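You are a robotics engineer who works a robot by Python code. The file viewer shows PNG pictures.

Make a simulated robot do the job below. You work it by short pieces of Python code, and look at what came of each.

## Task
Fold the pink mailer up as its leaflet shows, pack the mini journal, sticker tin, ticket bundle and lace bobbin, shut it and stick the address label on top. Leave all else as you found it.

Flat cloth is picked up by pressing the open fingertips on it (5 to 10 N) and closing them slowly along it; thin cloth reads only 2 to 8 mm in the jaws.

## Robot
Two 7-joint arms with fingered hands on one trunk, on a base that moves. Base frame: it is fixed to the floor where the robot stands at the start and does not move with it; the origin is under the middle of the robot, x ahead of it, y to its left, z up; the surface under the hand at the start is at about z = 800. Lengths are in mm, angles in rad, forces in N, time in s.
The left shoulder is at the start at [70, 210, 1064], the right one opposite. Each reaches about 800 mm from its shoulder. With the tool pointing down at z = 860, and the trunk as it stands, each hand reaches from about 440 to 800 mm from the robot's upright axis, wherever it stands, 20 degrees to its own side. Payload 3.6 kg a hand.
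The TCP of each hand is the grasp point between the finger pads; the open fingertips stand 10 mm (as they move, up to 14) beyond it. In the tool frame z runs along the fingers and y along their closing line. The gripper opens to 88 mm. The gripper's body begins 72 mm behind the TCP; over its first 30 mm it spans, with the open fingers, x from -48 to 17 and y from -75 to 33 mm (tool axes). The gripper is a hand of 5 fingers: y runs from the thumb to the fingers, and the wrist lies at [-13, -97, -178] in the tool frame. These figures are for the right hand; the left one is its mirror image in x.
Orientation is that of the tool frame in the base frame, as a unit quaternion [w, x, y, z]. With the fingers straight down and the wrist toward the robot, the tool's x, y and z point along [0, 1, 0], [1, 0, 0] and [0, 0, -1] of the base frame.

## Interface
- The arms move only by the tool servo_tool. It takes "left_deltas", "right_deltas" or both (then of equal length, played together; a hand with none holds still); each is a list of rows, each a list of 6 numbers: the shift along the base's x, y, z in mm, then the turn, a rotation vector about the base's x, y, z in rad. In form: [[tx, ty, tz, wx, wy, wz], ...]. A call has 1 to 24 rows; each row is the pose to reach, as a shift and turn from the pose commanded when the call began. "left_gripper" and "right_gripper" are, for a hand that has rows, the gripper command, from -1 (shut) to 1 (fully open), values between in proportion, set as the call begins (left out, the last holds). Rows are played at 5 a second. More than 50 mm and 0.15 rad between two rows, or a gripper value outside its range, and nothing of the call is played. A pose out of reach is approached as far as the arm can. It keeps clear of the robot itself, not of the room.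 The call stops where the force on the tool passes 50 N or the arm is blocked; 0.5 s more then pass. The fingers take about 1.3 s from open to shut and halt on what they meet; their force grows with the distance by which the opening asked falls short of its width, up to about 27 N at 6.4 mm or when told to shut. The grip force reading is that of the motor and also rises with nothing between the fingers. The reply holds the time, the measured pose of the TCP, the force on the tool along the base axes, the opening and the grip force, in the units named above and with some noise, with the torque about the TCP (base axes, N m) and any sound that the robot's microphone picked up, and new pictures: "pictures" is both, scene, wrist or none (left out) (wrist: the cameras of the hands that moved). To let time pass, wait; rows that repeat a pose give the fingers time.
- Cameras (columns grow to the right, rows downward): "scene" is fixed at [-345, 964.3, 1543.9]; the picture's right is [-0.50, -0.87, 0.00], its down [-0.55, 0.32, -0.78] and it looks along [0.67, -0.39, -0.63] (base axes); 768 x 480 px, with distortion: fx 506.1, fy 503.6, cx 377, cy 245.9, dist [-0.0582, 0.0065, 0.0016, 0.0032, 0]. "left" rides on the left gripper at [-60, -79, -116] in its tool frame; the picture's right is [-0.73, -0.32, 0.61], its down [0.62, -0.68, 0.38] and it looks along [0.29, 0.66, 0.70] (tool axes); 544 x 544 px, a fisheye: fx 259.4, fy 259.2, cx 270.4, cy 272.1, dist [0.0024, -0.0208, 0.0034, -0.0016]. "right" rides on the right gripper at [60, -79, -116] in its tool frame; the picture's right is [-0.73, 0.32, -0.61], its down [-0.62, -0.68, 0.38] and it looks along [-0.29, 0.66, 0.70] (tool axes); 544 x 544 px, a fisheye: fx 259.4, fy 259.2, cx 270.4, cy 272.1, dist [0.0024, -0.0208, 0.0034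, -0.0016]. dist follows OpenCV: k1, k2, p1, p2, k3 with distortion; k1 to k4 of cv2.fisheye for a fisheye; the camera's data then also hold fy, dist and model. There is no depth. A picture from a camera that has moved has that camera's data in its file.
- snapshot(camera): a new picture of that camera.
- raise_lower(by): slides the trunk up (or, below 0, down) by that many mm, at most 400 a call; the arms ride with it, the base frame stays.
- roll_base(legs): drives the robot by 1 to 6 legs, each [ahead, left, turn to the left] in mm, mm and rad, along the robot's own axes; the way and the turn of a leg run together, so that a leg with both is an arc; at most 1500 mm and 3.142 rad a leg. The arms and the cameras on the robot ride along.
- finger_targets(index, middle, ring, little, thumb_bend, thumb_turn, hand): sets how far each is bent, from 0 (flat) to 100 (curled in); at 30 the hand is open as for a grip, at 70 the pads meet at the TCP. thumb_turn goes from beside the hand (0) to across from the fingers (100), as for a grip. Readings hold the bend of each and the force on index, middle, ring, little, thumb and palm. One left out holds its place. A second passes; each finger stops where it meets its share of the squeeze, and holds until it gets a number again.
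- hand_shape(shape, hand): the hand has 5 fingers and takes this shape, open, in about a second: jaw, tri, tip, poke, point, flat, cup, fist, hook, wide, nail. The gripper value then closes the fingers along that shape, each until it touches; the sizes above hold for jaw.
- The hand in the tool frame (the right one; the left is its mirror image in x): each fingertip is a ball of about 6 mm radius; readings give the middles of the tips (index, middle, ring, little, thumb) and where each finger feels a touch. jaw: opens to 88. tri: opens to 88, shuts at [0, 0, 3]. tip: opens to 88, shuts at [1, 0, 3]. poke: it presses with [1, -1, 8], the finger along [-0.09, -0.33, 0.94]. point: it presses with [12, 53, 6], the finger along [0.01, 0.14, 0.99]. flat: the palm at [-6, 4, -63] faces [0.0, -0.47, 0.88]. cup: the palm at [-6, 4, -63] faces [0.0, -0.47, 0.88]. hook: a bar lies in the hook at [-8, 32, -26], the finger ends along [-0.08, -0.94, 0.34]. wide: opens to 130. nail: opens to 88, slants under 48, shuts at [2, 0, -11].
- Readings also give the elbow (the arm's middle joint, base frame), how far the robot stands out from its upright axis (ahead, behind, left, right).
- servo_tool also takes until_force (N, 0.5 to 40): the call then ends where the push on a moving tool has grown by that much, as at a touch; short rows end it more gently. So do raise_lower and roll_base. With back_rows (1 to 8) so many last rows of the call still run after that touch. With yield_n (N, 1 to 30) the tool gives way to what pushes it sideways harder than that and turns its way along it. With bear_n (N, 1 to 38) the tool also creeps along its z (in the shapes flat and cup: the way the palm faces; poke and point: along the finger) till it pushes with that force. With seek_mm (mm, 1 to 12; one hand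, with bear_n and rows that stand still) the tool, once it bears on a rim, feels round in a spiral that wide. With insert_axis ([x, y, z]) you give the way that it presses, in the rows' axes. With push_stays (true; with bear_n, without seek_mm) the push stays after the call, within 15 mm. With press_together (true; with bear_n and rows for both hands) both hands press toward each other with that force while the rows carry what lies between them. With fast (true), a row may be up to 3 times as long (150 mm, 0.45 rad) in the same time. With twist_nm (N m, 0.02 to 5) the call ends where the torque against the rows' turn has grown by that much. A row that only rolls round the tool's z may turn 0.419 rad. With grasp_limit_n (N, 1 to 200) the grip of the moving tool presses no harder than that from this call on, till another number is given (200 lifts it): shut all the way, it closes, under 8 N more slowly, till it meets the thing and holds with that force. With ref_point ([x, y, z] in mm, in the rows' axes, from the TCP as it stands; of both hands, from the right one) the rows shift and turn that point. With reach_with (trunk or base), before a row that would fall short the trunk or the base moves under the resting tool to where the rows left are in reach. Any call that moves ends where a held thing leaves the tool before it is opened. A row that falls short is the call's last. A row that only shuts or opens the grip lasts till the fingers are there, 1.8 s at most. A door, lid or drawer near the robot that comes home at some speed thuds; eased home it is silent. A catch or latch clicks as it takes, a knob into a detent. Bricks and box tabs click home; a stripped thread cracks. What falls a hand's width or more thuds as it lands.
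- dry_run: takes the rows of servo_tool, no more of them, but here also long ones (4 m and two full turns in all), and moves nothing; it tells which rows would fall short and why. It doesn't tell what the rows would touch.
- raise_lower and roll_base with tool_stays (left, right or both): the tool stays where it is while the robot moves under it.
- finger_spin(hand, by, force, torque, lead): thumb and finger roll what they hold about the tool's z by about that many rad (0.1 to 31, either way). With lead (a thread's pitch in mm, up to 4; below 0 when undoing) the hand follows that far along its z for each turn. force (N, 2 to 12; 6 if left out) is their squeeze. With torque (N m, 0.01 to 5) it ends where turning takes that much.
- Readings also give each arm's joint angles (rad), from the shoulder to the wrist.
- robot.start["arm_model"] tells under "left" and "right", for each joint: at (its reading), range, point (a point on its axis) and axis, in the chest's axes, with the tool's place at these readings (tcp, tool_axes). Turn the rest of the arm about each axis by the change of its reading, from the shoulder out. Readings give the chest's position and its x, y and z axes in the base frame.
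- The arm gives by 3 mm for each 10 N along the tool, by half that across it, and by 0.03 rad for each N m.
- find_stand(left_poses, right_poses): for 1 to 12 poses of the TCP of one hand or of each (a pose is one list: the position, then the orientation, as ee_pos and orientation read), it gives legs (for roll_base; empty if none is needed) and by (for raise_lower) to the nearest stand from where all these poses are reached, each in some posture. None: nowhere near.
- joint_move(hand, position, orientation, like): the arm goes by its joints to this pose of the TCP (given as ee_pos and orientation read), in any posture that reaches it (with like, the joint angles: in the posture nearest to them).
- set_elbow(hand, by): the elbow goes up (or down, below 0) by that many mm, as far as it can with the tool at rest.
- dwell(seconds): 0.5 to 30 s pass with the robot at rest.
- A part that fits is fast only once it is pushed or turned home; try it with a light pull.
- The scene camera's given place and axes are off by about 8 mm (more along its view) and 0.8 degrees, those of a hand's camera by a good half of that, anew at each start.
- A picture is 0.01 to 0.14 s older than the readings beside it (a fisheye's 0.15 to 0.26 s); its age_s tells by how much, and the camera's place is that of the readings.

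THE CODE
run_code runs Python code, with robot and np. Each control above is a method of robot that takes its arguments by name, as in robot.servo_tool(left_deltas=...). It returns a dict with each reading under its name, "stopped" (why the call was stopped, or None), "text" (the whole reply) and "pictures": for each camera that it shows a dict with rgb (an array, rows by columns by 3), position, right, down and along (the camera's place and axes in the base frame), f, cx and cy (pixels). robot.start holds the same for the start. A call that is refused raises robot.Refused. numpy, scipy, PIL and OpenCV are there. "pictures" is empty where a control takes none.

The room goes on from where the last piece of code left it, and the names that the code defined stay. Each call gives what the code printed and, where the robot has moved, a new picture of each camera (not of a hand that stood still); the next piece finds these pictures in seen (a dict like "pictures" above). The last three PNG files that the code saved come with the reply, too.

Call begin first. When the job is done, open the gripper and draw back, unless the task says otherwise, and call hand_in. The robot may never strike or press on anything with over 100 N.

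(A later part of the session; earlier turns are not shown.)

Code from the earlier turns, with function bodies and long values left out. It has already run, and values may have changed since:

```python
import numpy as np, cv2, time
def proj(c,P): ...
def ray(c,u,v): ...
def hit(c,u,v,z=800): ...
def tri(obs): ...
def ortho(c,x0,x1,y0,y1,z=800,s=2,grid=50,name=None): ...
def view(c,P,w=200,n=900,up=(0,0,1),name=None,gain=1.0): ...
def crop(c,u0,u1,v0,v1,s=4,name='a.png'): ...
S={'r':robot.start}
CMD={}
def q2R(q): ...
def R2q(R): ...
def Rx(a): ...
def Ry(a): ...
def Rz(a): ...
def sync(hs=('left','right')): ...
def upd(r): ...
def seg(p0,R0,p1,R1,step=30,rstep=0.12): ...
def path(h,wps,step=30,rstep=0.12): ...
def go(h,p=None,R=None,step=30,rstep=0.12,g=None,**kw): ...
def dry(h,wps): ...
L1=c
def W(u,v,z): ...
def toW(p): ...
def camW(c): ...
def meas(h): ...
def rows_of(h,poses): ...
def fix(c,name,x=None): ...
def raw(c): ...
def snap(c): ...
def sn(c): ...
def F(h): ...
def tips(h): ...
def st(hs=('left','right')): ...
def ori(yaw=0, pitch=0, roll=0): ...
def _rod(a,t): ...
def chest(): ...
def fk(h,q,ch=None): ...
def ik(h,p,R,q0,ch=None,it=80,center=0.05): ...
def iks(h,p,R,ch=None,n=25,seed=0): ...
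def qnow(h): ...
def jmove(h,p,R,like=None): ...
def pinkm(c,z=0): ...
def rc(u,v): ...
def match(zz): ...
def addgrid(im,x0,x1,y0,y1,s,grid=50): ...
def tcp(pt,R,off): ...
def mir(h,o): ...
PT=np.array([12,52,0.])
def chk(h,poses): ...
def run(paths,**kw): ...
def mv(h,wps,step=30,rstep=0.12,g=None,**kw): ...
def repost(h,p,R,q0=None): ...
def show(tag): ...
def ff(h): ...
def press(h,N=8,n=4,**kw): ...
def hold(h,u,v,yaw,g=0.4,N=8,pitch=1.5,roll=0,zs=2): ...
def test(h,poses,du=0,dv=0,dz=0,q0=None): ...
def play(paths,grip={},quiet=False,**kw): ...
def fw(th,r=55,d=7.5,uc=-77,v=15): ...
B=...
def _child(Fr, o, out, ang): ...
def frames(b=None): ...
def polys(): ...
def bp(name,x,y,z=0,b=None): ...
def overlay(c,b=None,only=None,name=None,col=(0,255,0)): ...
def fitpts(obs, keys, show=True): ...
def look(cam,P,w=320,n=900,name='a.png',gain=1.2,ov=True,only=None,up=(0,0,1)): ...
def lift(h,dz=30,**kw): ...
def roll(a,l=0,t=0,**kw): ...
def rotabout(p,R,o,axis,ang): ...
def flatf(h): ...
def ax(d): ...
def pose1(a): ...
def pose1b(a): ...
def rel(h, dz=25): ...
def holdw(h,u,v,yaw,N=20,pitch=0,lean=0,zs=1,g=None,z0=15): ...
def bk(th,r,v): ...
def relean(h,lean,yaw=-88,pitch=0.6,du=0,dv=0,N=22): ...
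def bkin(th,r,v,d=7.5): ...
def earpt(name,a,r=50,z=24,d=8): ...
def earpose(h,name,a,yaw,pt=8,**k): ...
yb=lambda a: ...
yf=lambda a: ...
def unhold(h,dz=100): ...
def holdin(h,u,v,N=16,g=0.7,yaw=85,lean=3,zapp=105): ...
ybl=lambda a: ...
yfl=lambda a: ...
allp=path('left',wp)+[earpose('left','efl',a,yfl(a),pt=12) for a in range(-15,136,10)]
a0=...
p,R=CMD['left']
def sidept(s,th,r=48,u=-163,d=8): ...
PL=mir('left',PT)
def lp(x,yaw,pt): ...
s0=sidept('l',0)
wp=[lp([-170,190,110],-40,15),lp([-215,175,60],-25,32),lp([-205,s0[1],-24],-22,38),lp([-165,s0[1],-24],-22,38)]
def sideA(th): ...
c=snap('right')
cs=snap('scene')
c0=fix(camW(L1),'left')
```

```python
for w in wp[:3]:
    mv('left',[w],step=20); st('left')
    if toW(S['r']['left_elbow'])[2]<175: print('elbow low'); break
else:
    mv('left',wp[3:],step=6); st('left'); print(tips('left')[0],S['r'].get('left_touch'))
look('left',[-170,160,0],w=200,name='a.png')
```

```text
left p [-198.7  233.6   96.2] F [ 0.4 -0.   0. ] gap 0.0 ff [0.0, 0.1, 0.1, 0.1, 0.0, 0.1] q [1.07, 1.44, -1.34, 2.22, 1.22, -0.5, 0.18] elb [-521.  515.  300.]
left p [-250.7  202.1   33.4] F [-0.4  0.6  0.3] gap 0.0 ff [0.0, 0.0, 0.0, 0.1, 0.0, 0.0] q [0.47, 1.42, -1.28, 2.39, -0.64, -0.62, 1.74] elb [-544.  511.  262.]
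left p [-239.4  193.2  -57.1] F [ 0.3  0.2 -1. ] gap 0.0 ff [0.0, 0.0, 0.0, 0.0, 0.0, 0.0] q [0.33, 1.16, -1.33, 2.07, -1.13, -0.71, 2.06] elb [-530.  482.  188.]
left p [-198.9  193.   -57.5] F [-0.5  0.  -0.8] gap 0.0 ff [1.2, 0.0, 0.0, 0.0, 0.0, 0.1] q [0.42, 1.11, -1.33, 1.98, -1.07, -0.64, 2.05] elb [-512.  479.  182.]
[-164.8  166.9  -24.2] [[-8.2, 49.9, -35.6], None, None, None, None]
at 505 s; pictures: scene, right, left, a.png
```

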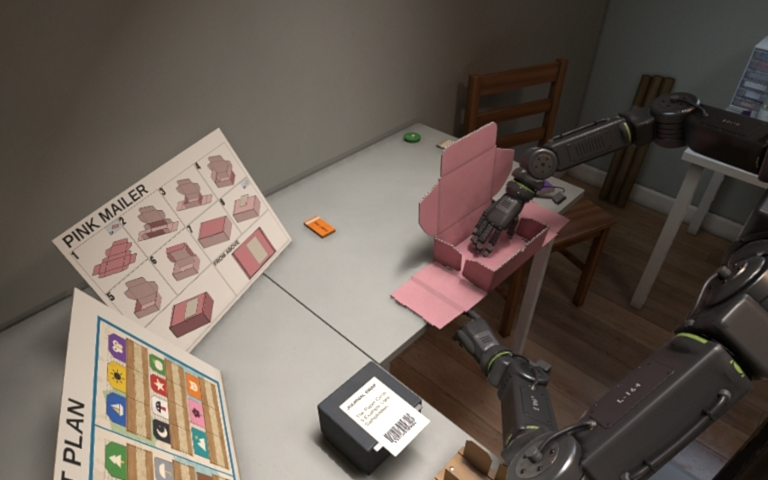

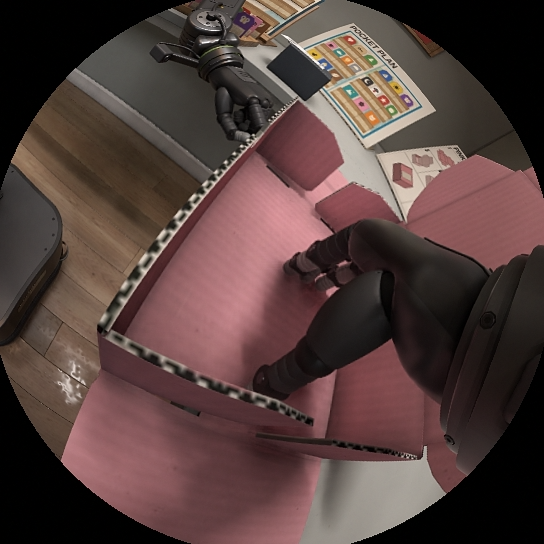

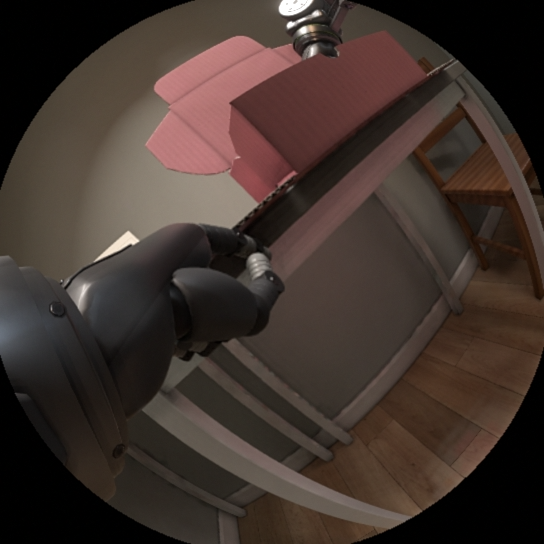

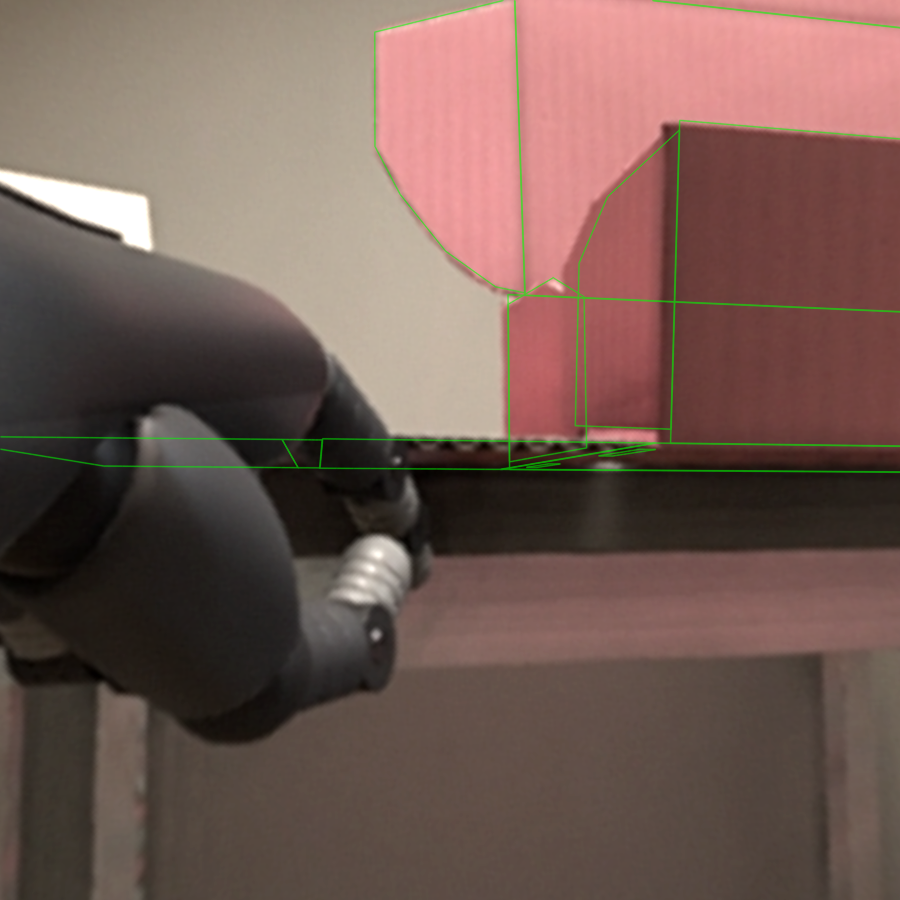

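```python
def spt(s,dv,z,u):
    sg=1 if s=='l' else -1; O,Rb=frames()['base']
    x=O+Rb@np.array([u-B['u'],sg*(108.5+dv),0]); x[2]=z; return x
stepsA=[(42,-5,-165,-22,38),(36,12,-164,-24,36),(27,28,-158,-28,30),(18,40,-148,-36,23),(11,48,-135,-45,16)]
for dv,z,u,yaw,pt in stepsA:
    mv('left',[lp(spt('l',dv,z,u),yaw,pt)],step=4,rstep=0.04); print(tips('left')[0],ff('left'),S['r'].get('left_touch'),ff('right'))
    if ff('left').max()>9: break
B['sl']=85
look('right',[-115,115,60],w=280,name='a.png')
look('scene',[-110,80,60],w=450,name='b.png')
```

```text
[-163.8  161.1   -5.1] [3.5 0.  0.  0.1 0.  0. ] [[-12.9, 51.4, -36.5], None, None, None, None] [ 3.4 10.9  0.   0.   8.9  0.1]
[-162.1  156.3   11.7] [1.9 0.  0.1 0.  0.  0. ] [[-14.7, 48.4, -36.6], None, None, None, None] [ 3.4 11.1  0.   0.   8.8  0.1]
[-155.   146.6   28.5] [1.8 0.  0.  0.  0.  0.1] [[-16.9, 48.8, -35.6], None, None, None, None] [ 3.4 11.1  0.   0.   9.   0.1]
[-146.8  140.1   38.9] [2.2 0.  0.1 0.2 0.  0. ] [[-15.9, 53.5, -13.8], None, None, None, None] [ 3.4 11.2  0.1  0.   8.9  0. ]
[-133.2  129.4   48.4] [1.7 0.  0.  0.  0.1 0. ] [[-14.3, 57.3, 3.7], None, None, None, None] [ 3.5 11.2  0.   0.   8.6  0.1]
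at 514 s; pictures: scene, left, a.png, b.png
```

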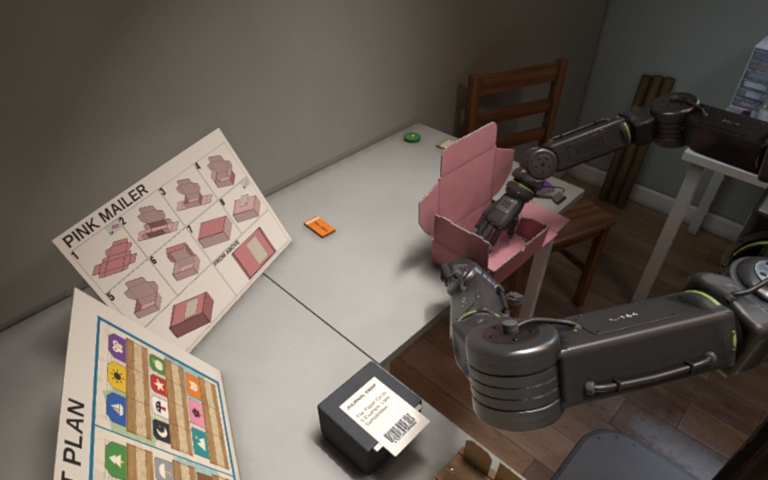

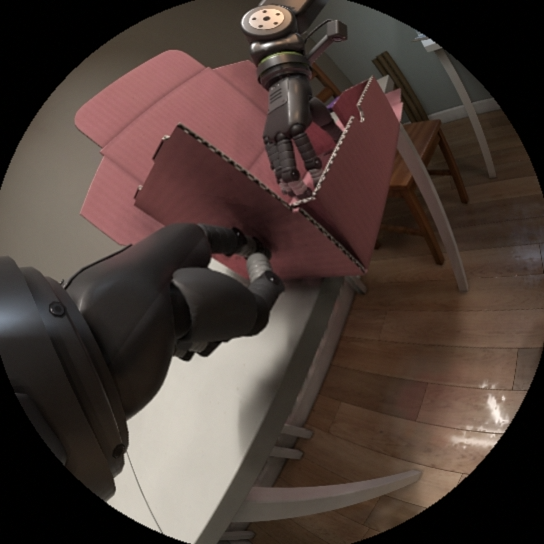

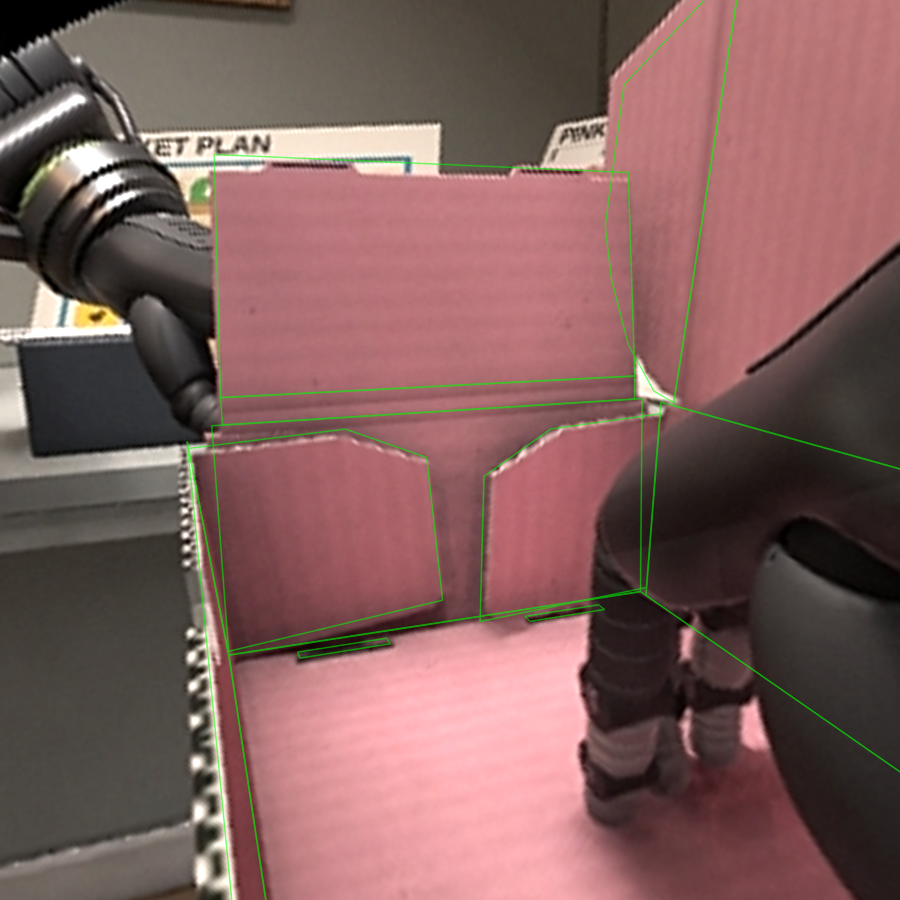

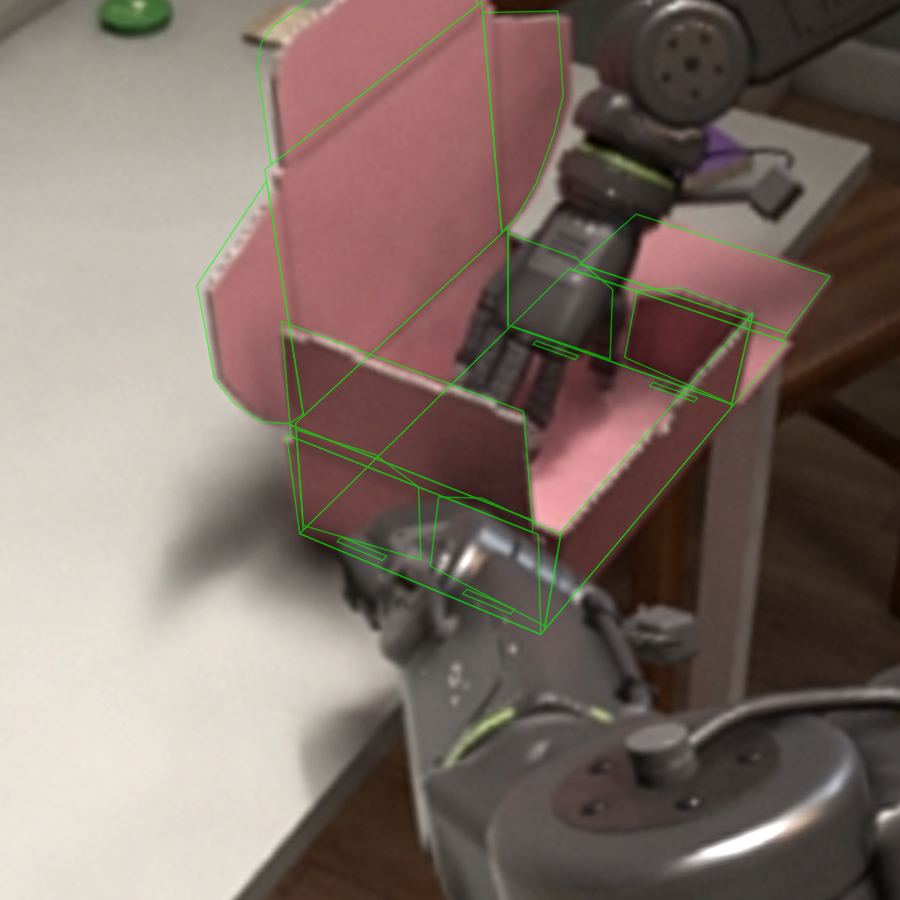

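```python
def overpt(s,phi,r=52,d=9,u=-120):
    t=np.radians(phi); return spt(s,-3*min(1,phi/60)-r*np.sin(t)+d*np.cos(t)-1.5*max(0,1-phi/30),72+r*np.cos(t)+d*np.sin(t),u)
mv('left',[lp(spt('l',8,52,-130),-50,14)],step=2); print(tips('left')[0],ff('left'))
mv('left',[lp(spt('l',8,85,-125),-55,14),lp(overpt('l',0),-60,14)],step=8); print(tips('left')[0],ff('left'))
def sA2(phi): return lp(overpt('l',phi),np.interp(phi,[0,60],[-60,-68]),np.interp(phi,[0,50,100],[14,10,0]))
chk('left',[sA2(x) for x in range(5,101,5)])
a0=0
for a in (25,50,75,100):
    play({'left':[sA2(x) for x in np.linspace(a0,a,6)[1:]]}); a0=a; print(a,tips('left')[0],ff('left'),F('left'),ff('right'))
    if ff('left').max()>9: break
B.update(sl=90,tl=65,il=35)
look('right',[-115,100,60],w=280,name='a.png')
look('left',[-115,100,60],w=220,name='b.png')
```

```text
[-128.2  128.3   51.5] [1.8 0.  0.  0.  0.  0. ]
[-116.7  125.5  123.2] [0.5 0.  0.  0.1 0.1 0. ]
25 [-118.1  105.9  122.2] [1.6 0.1 0.  0.  0.  0.1] [ 0.7  1.7 -0.3] [ 3.4 11.   0.   0.   8.9  0.1]
50 [-120.4   81.4  111. ] [1.8 0.  0.1 0.  0.1 0.1] [0.2 1.3 1.1] [ 3.4 10.6  0.1  0.1  8.9  0. ]
75 [-119.7   67.1   94.1] [1.9 0.  0.  0.  0.  0.1] [0.1 1.1 1.6] [ 3.4 10.9  0.1  0.   8.6  0. ]
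100 [-117.8   62.2   72.4] [1.9 0.  0.  0.1 0.  0.1] [-1.1 -1.4  2.6] [ 3.2 10.7  0.   0.   8.9  0. ]
at 525 s; pictures: scene, left, a.png, b.png
```

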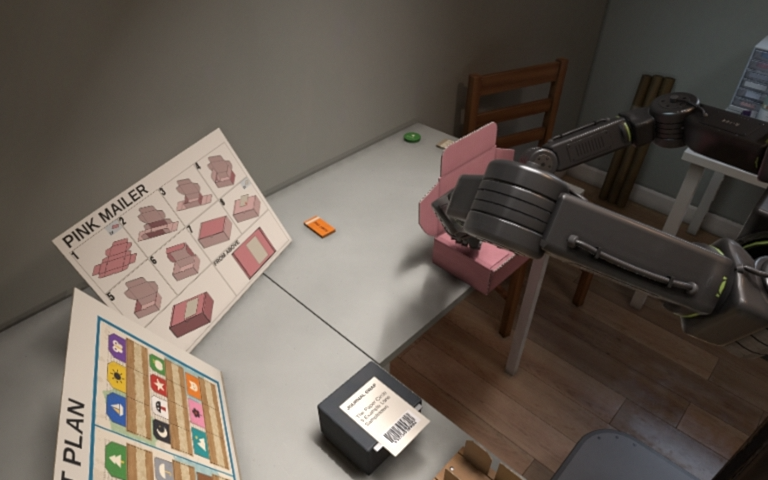

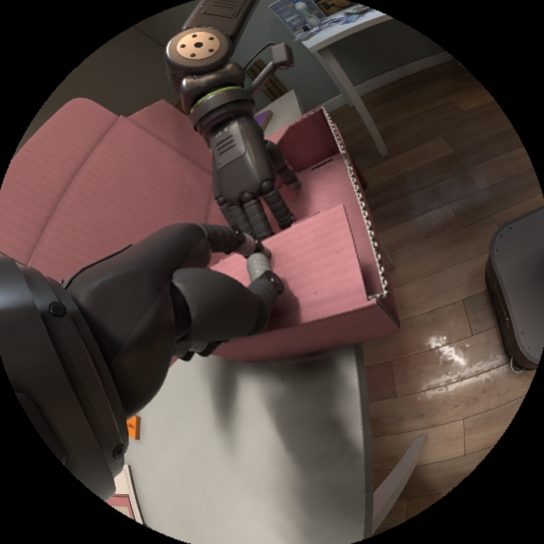

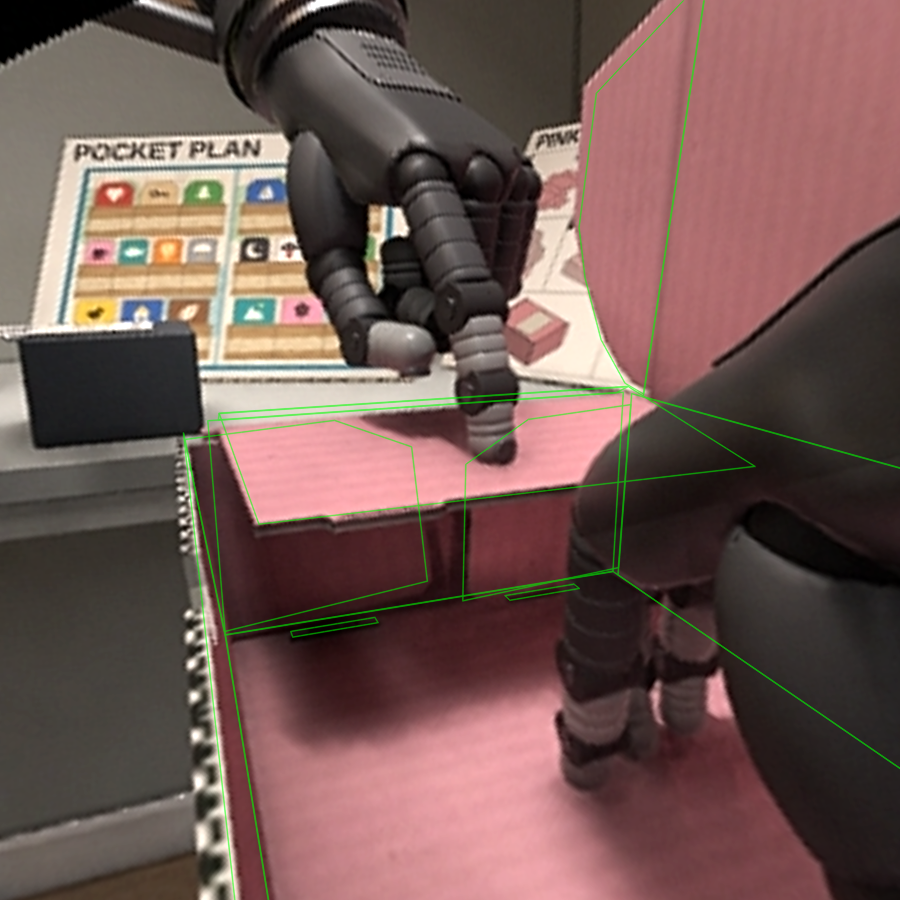

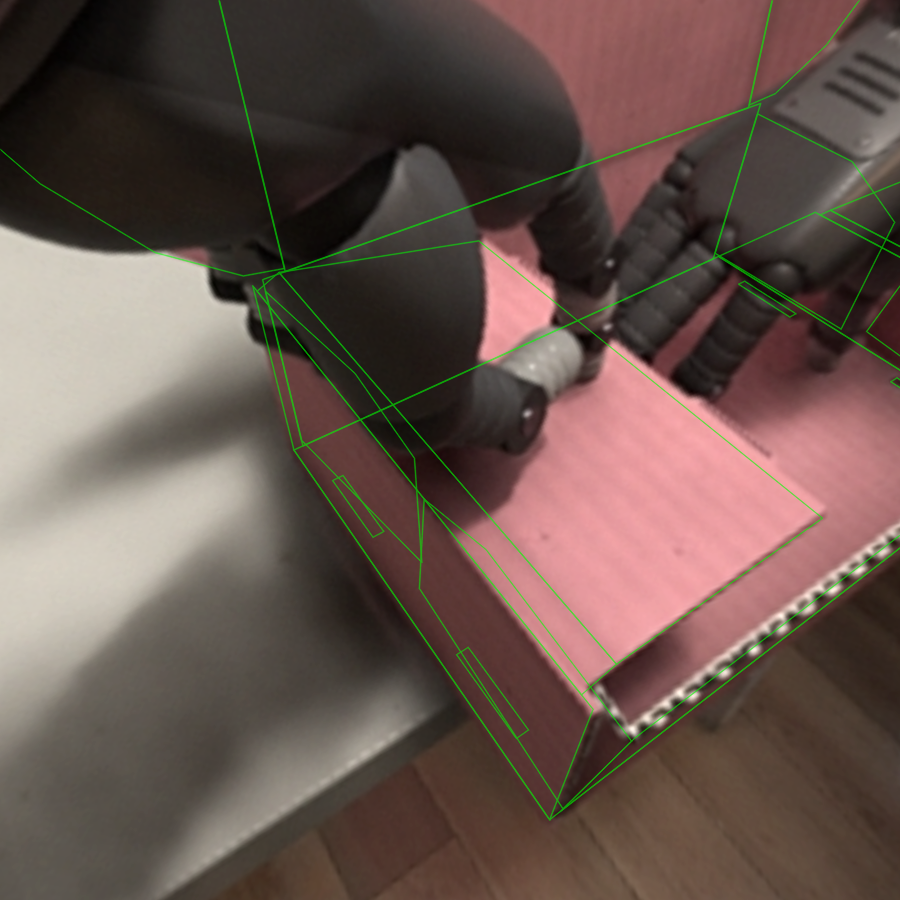

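```python
play({'left':[sA2(x) for x in np.linspace(95,0,14)]}); print(ff('left'))
p,R=CMD['left']
mv('left',[(p+[0,35,10],R),(p+[0,90,10],R)],step=15); print(ff('left'))
upd(robot.hand_shape(shape='jaw',hand='left')); go('left',g=0.35); upd(robot.dwell(seconds=0.8)); print(S['r']['left_fingertips'])
B.update(sl=65,tl=35,il=15)
look('right',[-115,120,60],w=280,name='a.png')
look('left',[-115,130,70],w=260,name='b.png')
st()
```

```text
[0.  0.  0.  0.  0.1 0. ]
[0.1 0.  0.1 0.1 0.  0.1]
[[-4.4, 36.4, 3.7], [9.2, 36.1, 3.3], [23.6, 36.5, 1.1], [34.5, 36.1, -10.1], [-0.4, -36.2, 1.7]]
left p [-134.3  264.9  119.7] F [ 0.2 -0.2  0. ] gap 58.3 ff [0.0, 0.1, 0.1, 0.0, 0.0, 0.0] q [1.94, 1.2, -2.2, 1.73, -0.68, 0.62, 2.06] elb [-455.  490.  351.]
right p [-113.4  -25.8   10.9] F [-0.5 -1.9 23.1] gap 84.1 ff [3.3, 11.1, 0.0, 0.0, 8.5, 0.0] q [1.45, 0.52, -1.83, 1.43, 1.98, -0.67, -0.85] elb [-306. -334.  282.]
at 533 s; pictures: scene, left, a.png, b.png
```

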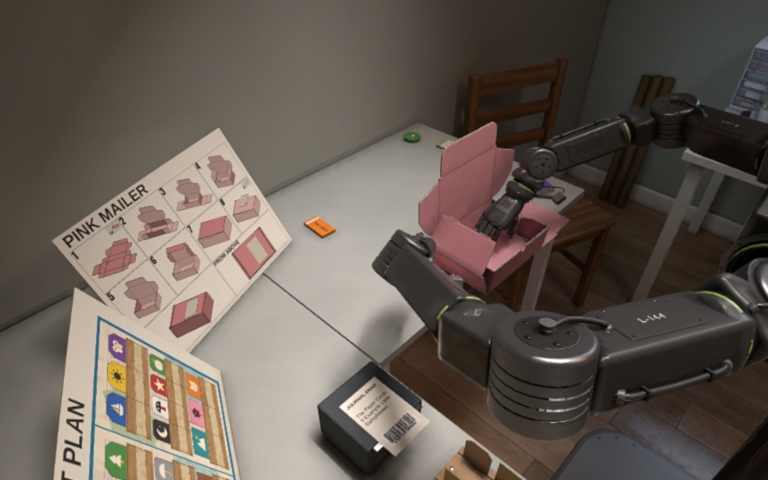

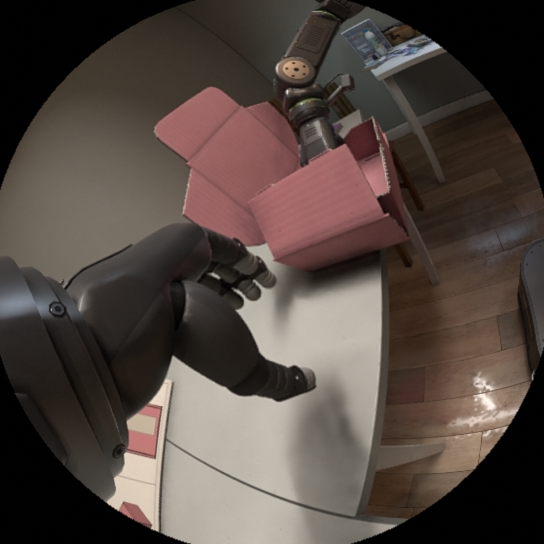

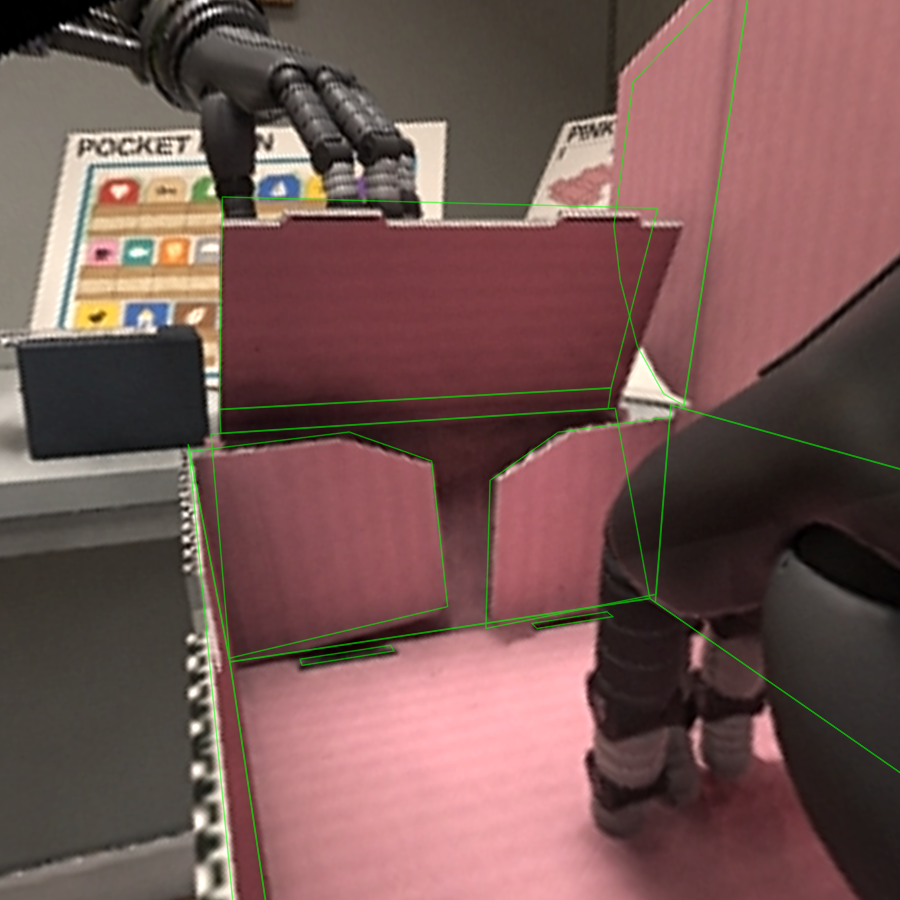

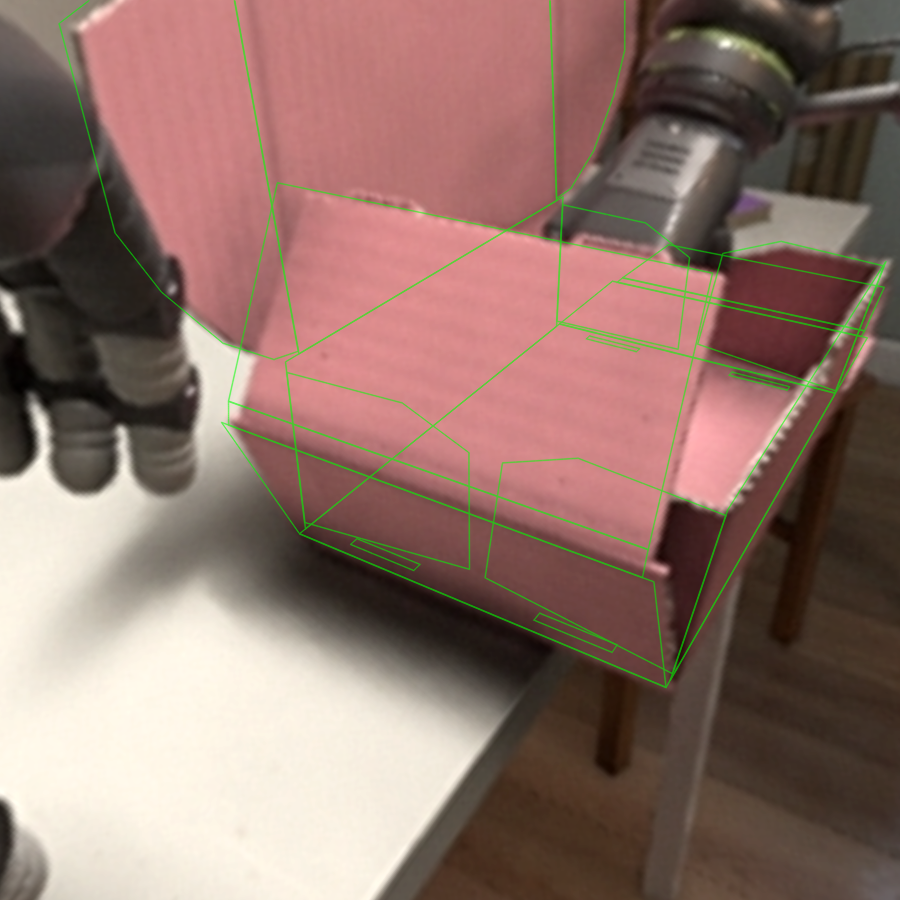

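```python
def jawpose(h,s,fdv,fz,gap,pt,u=-122):
    sg=1 if s=='l' else -1
    R=ori(B['yaw']-sg*89,pt); off=np.array([0,gap/2+7,3.])
    return (tcp(spt(s,fdv,fz,u),R,off),R)
def fpos(phi,r=46,d=8.5):
    t=np.radians(phi); k=min(1,phi/110); h0=np.array([-8*k,77-6*k])
    return h0+r*np.array([-np.sin(t),np.cos(t)])+d*np.array([np.cos(t),np.sin(t)])
def g_of(gap): return (gap+1)/44-1
P1=[jawpose('left','l',*fpos(x),58,8) for x in np.arange(10,111,6.25)]
pre=[jawpose('left','l',60,112,58,8),jawpose('left','l',25,118,58,8)]
P2=[jawpose('left','l',*fpos(x),8.5-fpos(x)[0]-14,np.interp(x,[110,150],[8,1])) for x in (120,140,160,180)]
chk('left',path('left',pre)+P1[::2]+P2)
mv('left',pre[:1],step=25); mv('left',pre[1:]+P1[:1],step=8); print(tips('left')[[0,4]],ff('left'))
for i in (1,5,9,13):
    play({'left':P1[i:i+4]}); print(tips('left')[[0,4]].ravel(),ff('left'),F('left'))
    if ff('left').sum()>10: break
B.update(sl=90,tl=80,il=30)
look('right',[-115,100,50],w=240,name='a.png')
look('left',[-115,100,50],w=200,name='b.png'); st('left')
```

```text
[[-125.7  117.4  121.5]
 [-122.2  189.6  113.1]] [0.  0.1 0.  0.  0.1 0. ]
[-124.5   96.4  116.3 -121.1  168.6  107.9] [0.3 0.  0.  0.  0.1 0. ] [0.6 1.1 0.5]
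[-124.9   78.1  103.5 -121.6  149.8   93.8] [0.9 0.1 0.  0.  0.1 0. ] [-0.1  0.   1. ]
[-125.9   65.4   83.2 -122.5  137.6   75.3] [0.  1.5 0.  0.1 0.  0. ] [-0.  -0.1  1.4]
[-124.2   62.5   63.  -120.7  134.7   54.9] [0.1 1.9 0.  0.1 0.  0. ] [ 0.5 -0.   2.6]
left p [-119.9   99.1   61.9] F [ 0.5 -0.   2.6] gap 58.2 ff [0.1, 1.9, 0.0, 0.1, 0.0, 0.0] q [1.67, 0.67, -2.04, 1.47, -0.6, 0.76, 1.82] elb [-329.  384.  334.]
at 541 s; pictures: scene, left, a.png, b.png
```

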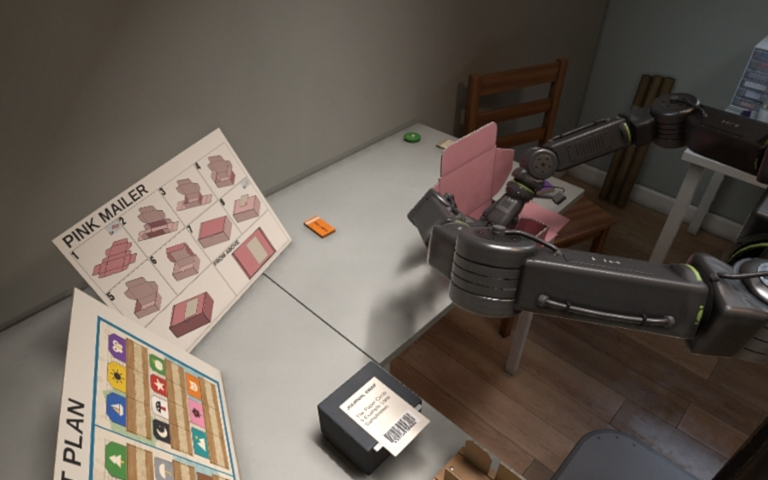

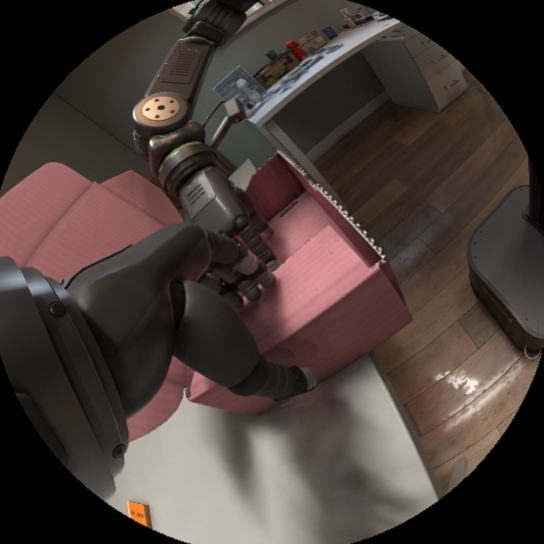

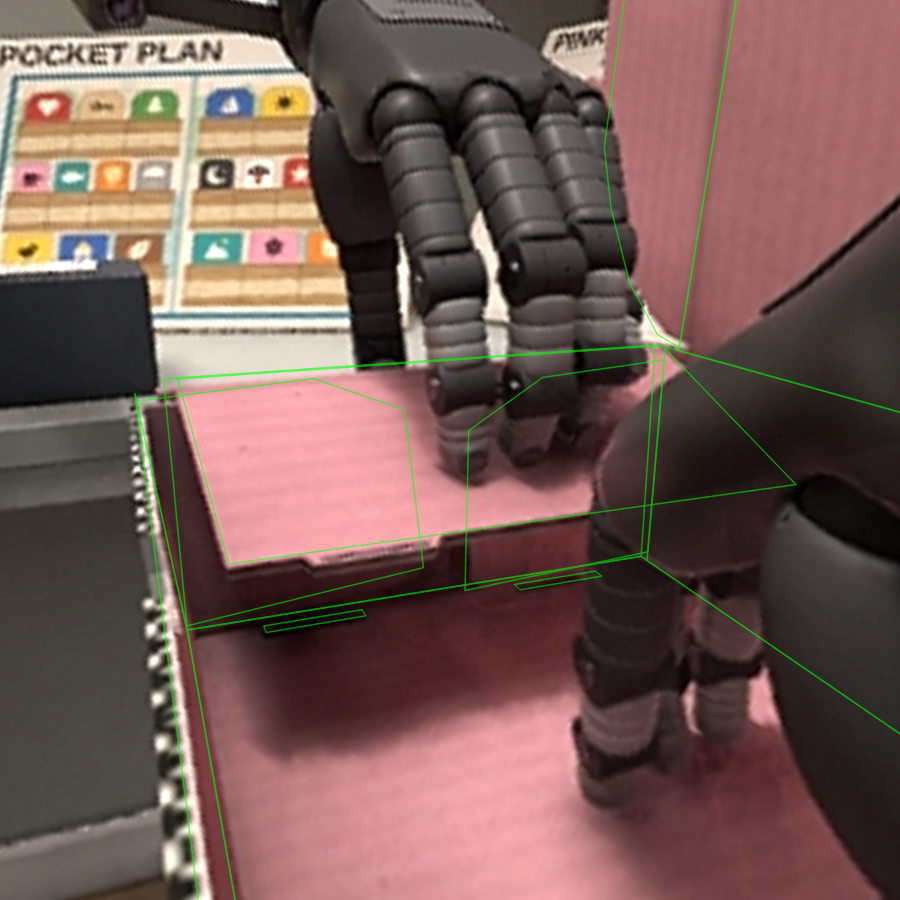

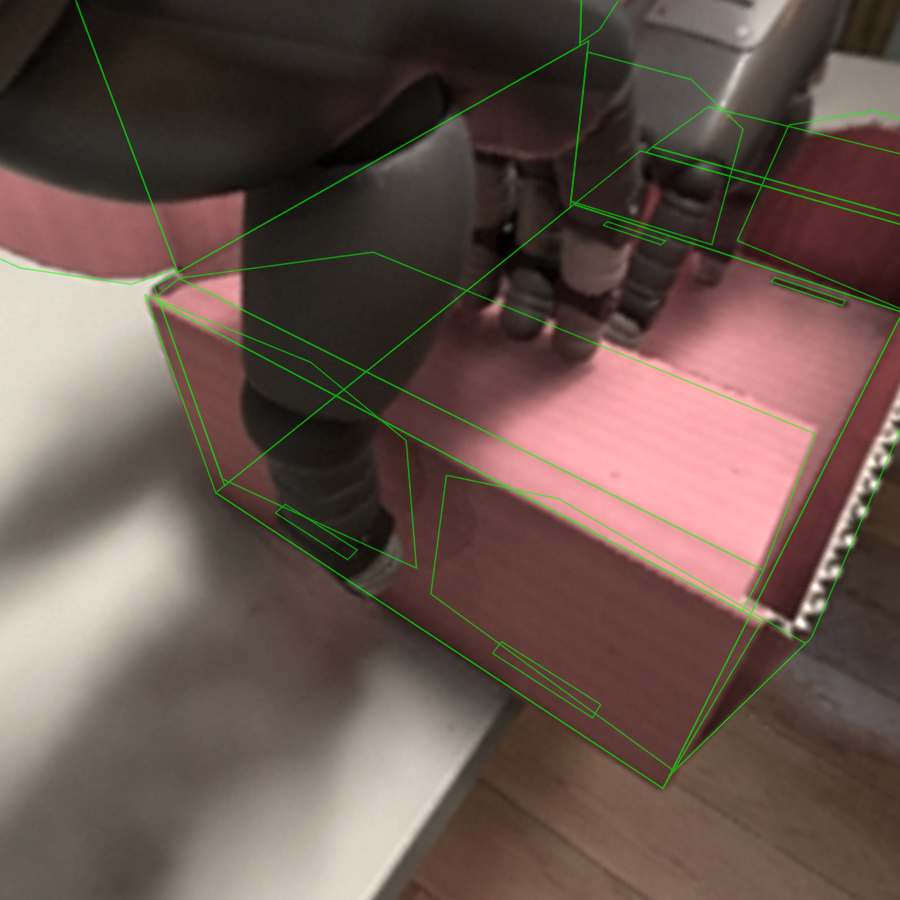

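```python
def sounds(r):
    return [l for l in r['text'].split('\n') if any(w in l.lower() for w in ('click','sound','heard','thud','crack'))]
def rollstep(h,s,phi,tdv=9,lim=14,r=46):
    f=fpos(phi,r=r); gap=tdv-f[0]-14
    pose=jawpose(h,s,f[0],f[1],gap,np.interp(phi,[110,150],[8,1]))
    rr=play({h:path(h,[pose],step=3,rstep=0.03)+[pose]},grip={h:g_of(gap)},grasp_limit_n=lim)
    print(phi,'gap',round(gap,1),rr[h+'_finger_gap'],tips(h)[[1,4]].ravel(),ff(h),F(h),sounds(rr))
    return rr
for phi in (114,124,134,143,151):
    rollstep('left','l',phi)
    if np.linalg.norm(F('left'))>12: break
B.update(sl=90,tl=90,il=61)
look('right',[-115,100,40],w=240,name='a.png')
look('left',[-115,100,50],w=200,name='b.png')
```

```text
114 gap 48.5 50.3 [-112.1   65.4   60.8 -121.9  128.1   51.9] [0.1 1.4 0.1 0.1 0.  0. ] [-0.7  1.6  1.9] []
124 gap 45.9 47.5 [-112.7   67.2   53.1 -122.2  128.    46.4] [0.2 1.8 0.  0.  0.  0. ] [-0.5 -1.1  2.1] []
134 gap 42.0 43.4 [-112.5   71.2   44.8 -122.4  129.    40.6] [0.6 1.8 0.  0.  0.  0. ] [-0.4 -0.7  2.6] []
143 gap 37.5 38.9 [-111.    75.3   39.8 -121.3  127.2   39. ] [1.2 1.5 0.  0.  0.  0. ] [-0.3 -1.5  2.3] []
151 gap 32.7 29.0 [-110.8   83.3   35.7 -122.2  123.2   36.4] [1.6 0.7 0.1 0.  2.9 0. ] [1.  0.3 1.6] []
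at 547 s; pictures: scene, left, a.png, b.png
```

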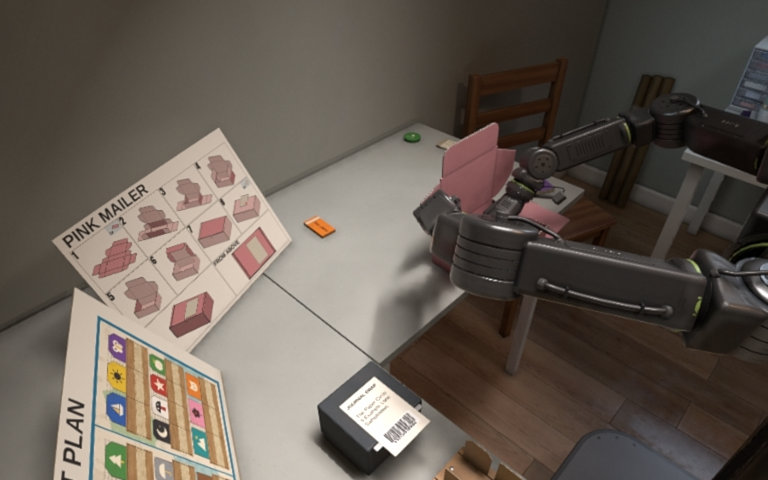

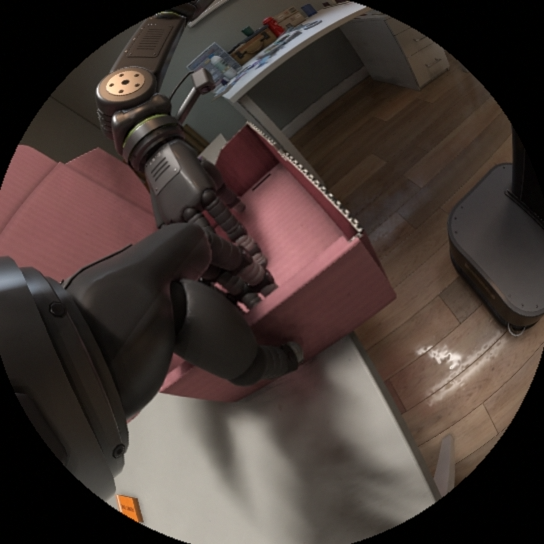

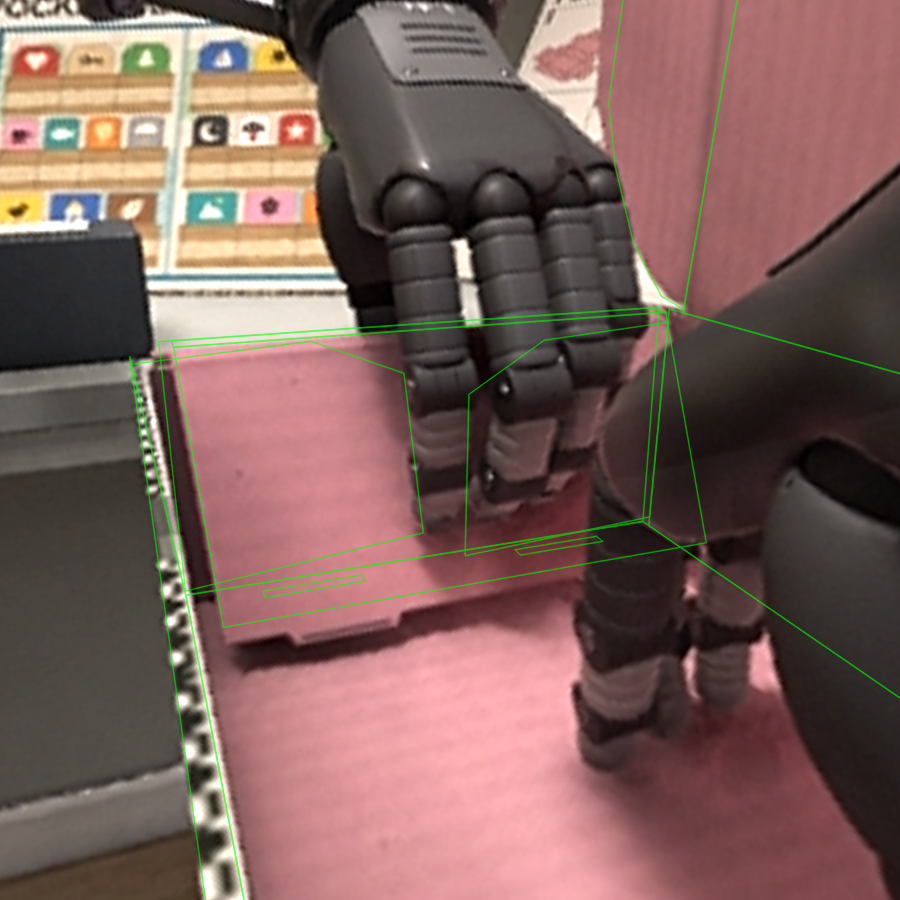

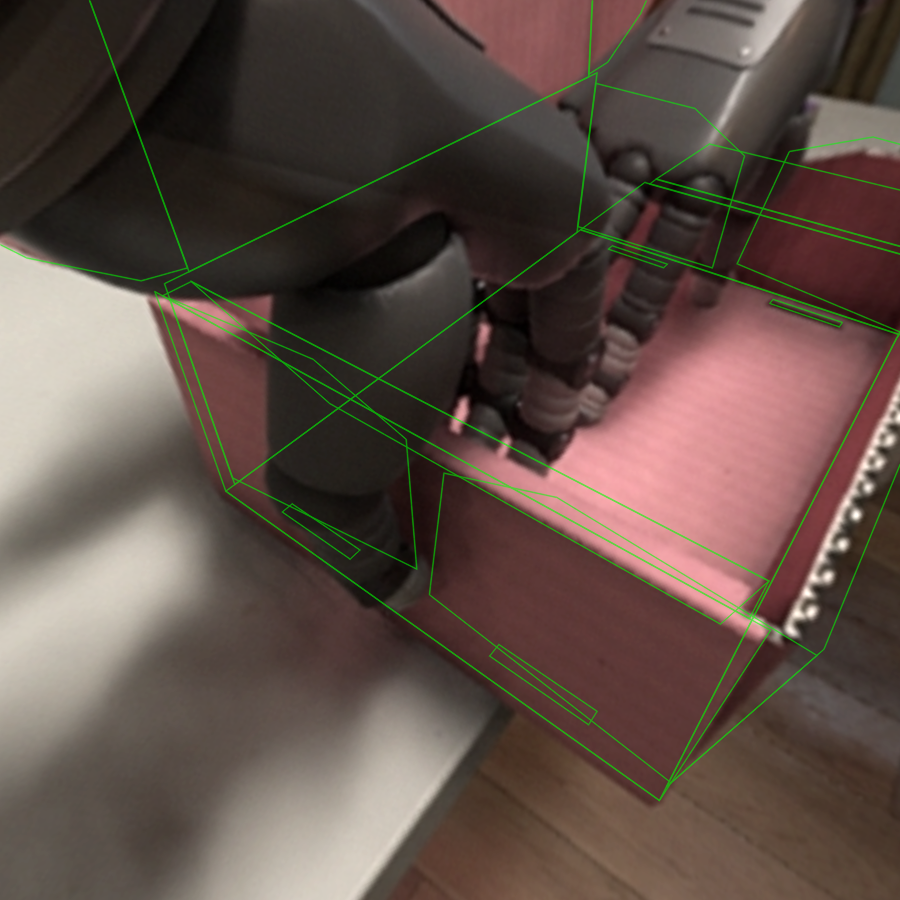

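```python
for phi in (160,167,174,181):
    rr=rollstep('left','l',phi,tdv=8,lim=20)
    if np.linalg.norm(F('left'))>14: break
B.update(sl=90,tl=90,il=90,front=88)
look('right',[-115,100,30],w=200,name='a.png',gain=1.6)
print(rr['text'])
```

```text
160 gap 25.7 25.9 [-111.4   87.1   31.4 -123.2  124.8   31.1] [1.4 0.4 0.1 0.  1.2 0. ] [ 0.6 -0.4  2.5] []
167 gap 20.6 21.4 [-112.9   89.7   29.5 -122.5  122.5   29.7] [2.6 1.8 0.4 0.4 2.7 0. ] [-0.6 -0.4  4.1] []
174 gap 15.3 19.2 [-113.2   92.6   28.4 -122.7  123.3   28.5] [ 9.9  5.7  1.7  1.4 12.2  0. ] [-1.4 -4.8  8.3] []
181 gap 9.7 19.3 [-111.6   93.5   29.3 -121.1  123.    28.5] [13.6  8.1  3.4  2.2 16.6  0.1] [-1.8 -9.   9.7] []
time_s: 551.9
left_ee_pos: [253.5, 409.5, 831.5]
left_orientation: [0.014, 0.99, 0.138, 0.002]
left_force: [0.7, -9.2, 9.7]
left_torque: [-0.14, -0.1, -0.22]
left_finger_gap: 19.3
left_finger_force: 20.0
left_shape: jaw
left_bend: [60.0, 60.0, 60.0, 65.0, 62.0, 100.0]
left_finger forces: [13.6, 8.1, 3.4, 2.2, 16.6, 0.1]
left_fingertips: [[-4.9, 17.7, 2.7], [10.3, 17.3, 2.7], [23.3, 17.4, -0.3], [35.5, 13.5, -9.5], [0.8, -12.2, 2.7]]
left_touch: [[-4.3, 13.8, 3.4], [10.8, 14.0, 5.3], [23.7, 12.1, 1.1], [35.9, 10.7, -8.1], [-0.2, -8.6, 1.3]]
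left_joint angles: [1.677, 0.618, -2.122, 1.433, -0.665, 0.747, 1.861]
left_elbow: [-5.0, 603.1, 1136.0]
right_ee_pos: [299.0, 279.6, 810.9]
right_orientation: [0.029, -0.095, 0.995, 0.016]
right_force: [-1.6, 1.1, 22.7]
right_still pressing with: 24
right_torque: [0.09, -0.02, -0.04]
right_finger_gap: 84.2
right_finger_force: 0.5
right_shape: wide
right_bend: [33.0, 31.0, 31.0, 31.0, 31.0, 98.0]
right_finger forces: [2.6, 9.7, 0.0, 0.1, 10.5, 0.0]
right_fingertips: [[5.0, 44.9, 4.2], [-9.1, 48.4, 1.9], [-23.3, 50.2, 0.2], [-36.5, 48.0, -15.7], [-0.8, -50.2, -0.2]]
right_touch: [[5.6, 45.3, 7.8], [-6.2, 51.2, 9.0], -, -, [-0.1, -51.9, 4.8]]
right_joint angles: [1.452, 0.51, -1.829, 1.428, 1.974, -0.675, -0.845]
right_elbow: [196.9, -68.6, 1081.5]
left joints allow a turn about the tool's z of: [0.873, -0.524]
trunk travel left (down, up): [-660.0, 280.0]
robot x, y, heading: [-228.8, 161.0, 0.277]
stands out: [596.0, 267.0, 445.0, 410.0]
chest position: [-229.7, 159.0, 1121.3]
chest axes: [[0.9623, 0.272, 0.001], [-0.272, 0.9623, 0.0012], [-0.0006, -0.0014, 1.0]]
at 552 s; pictures: scene, left, a.png
```

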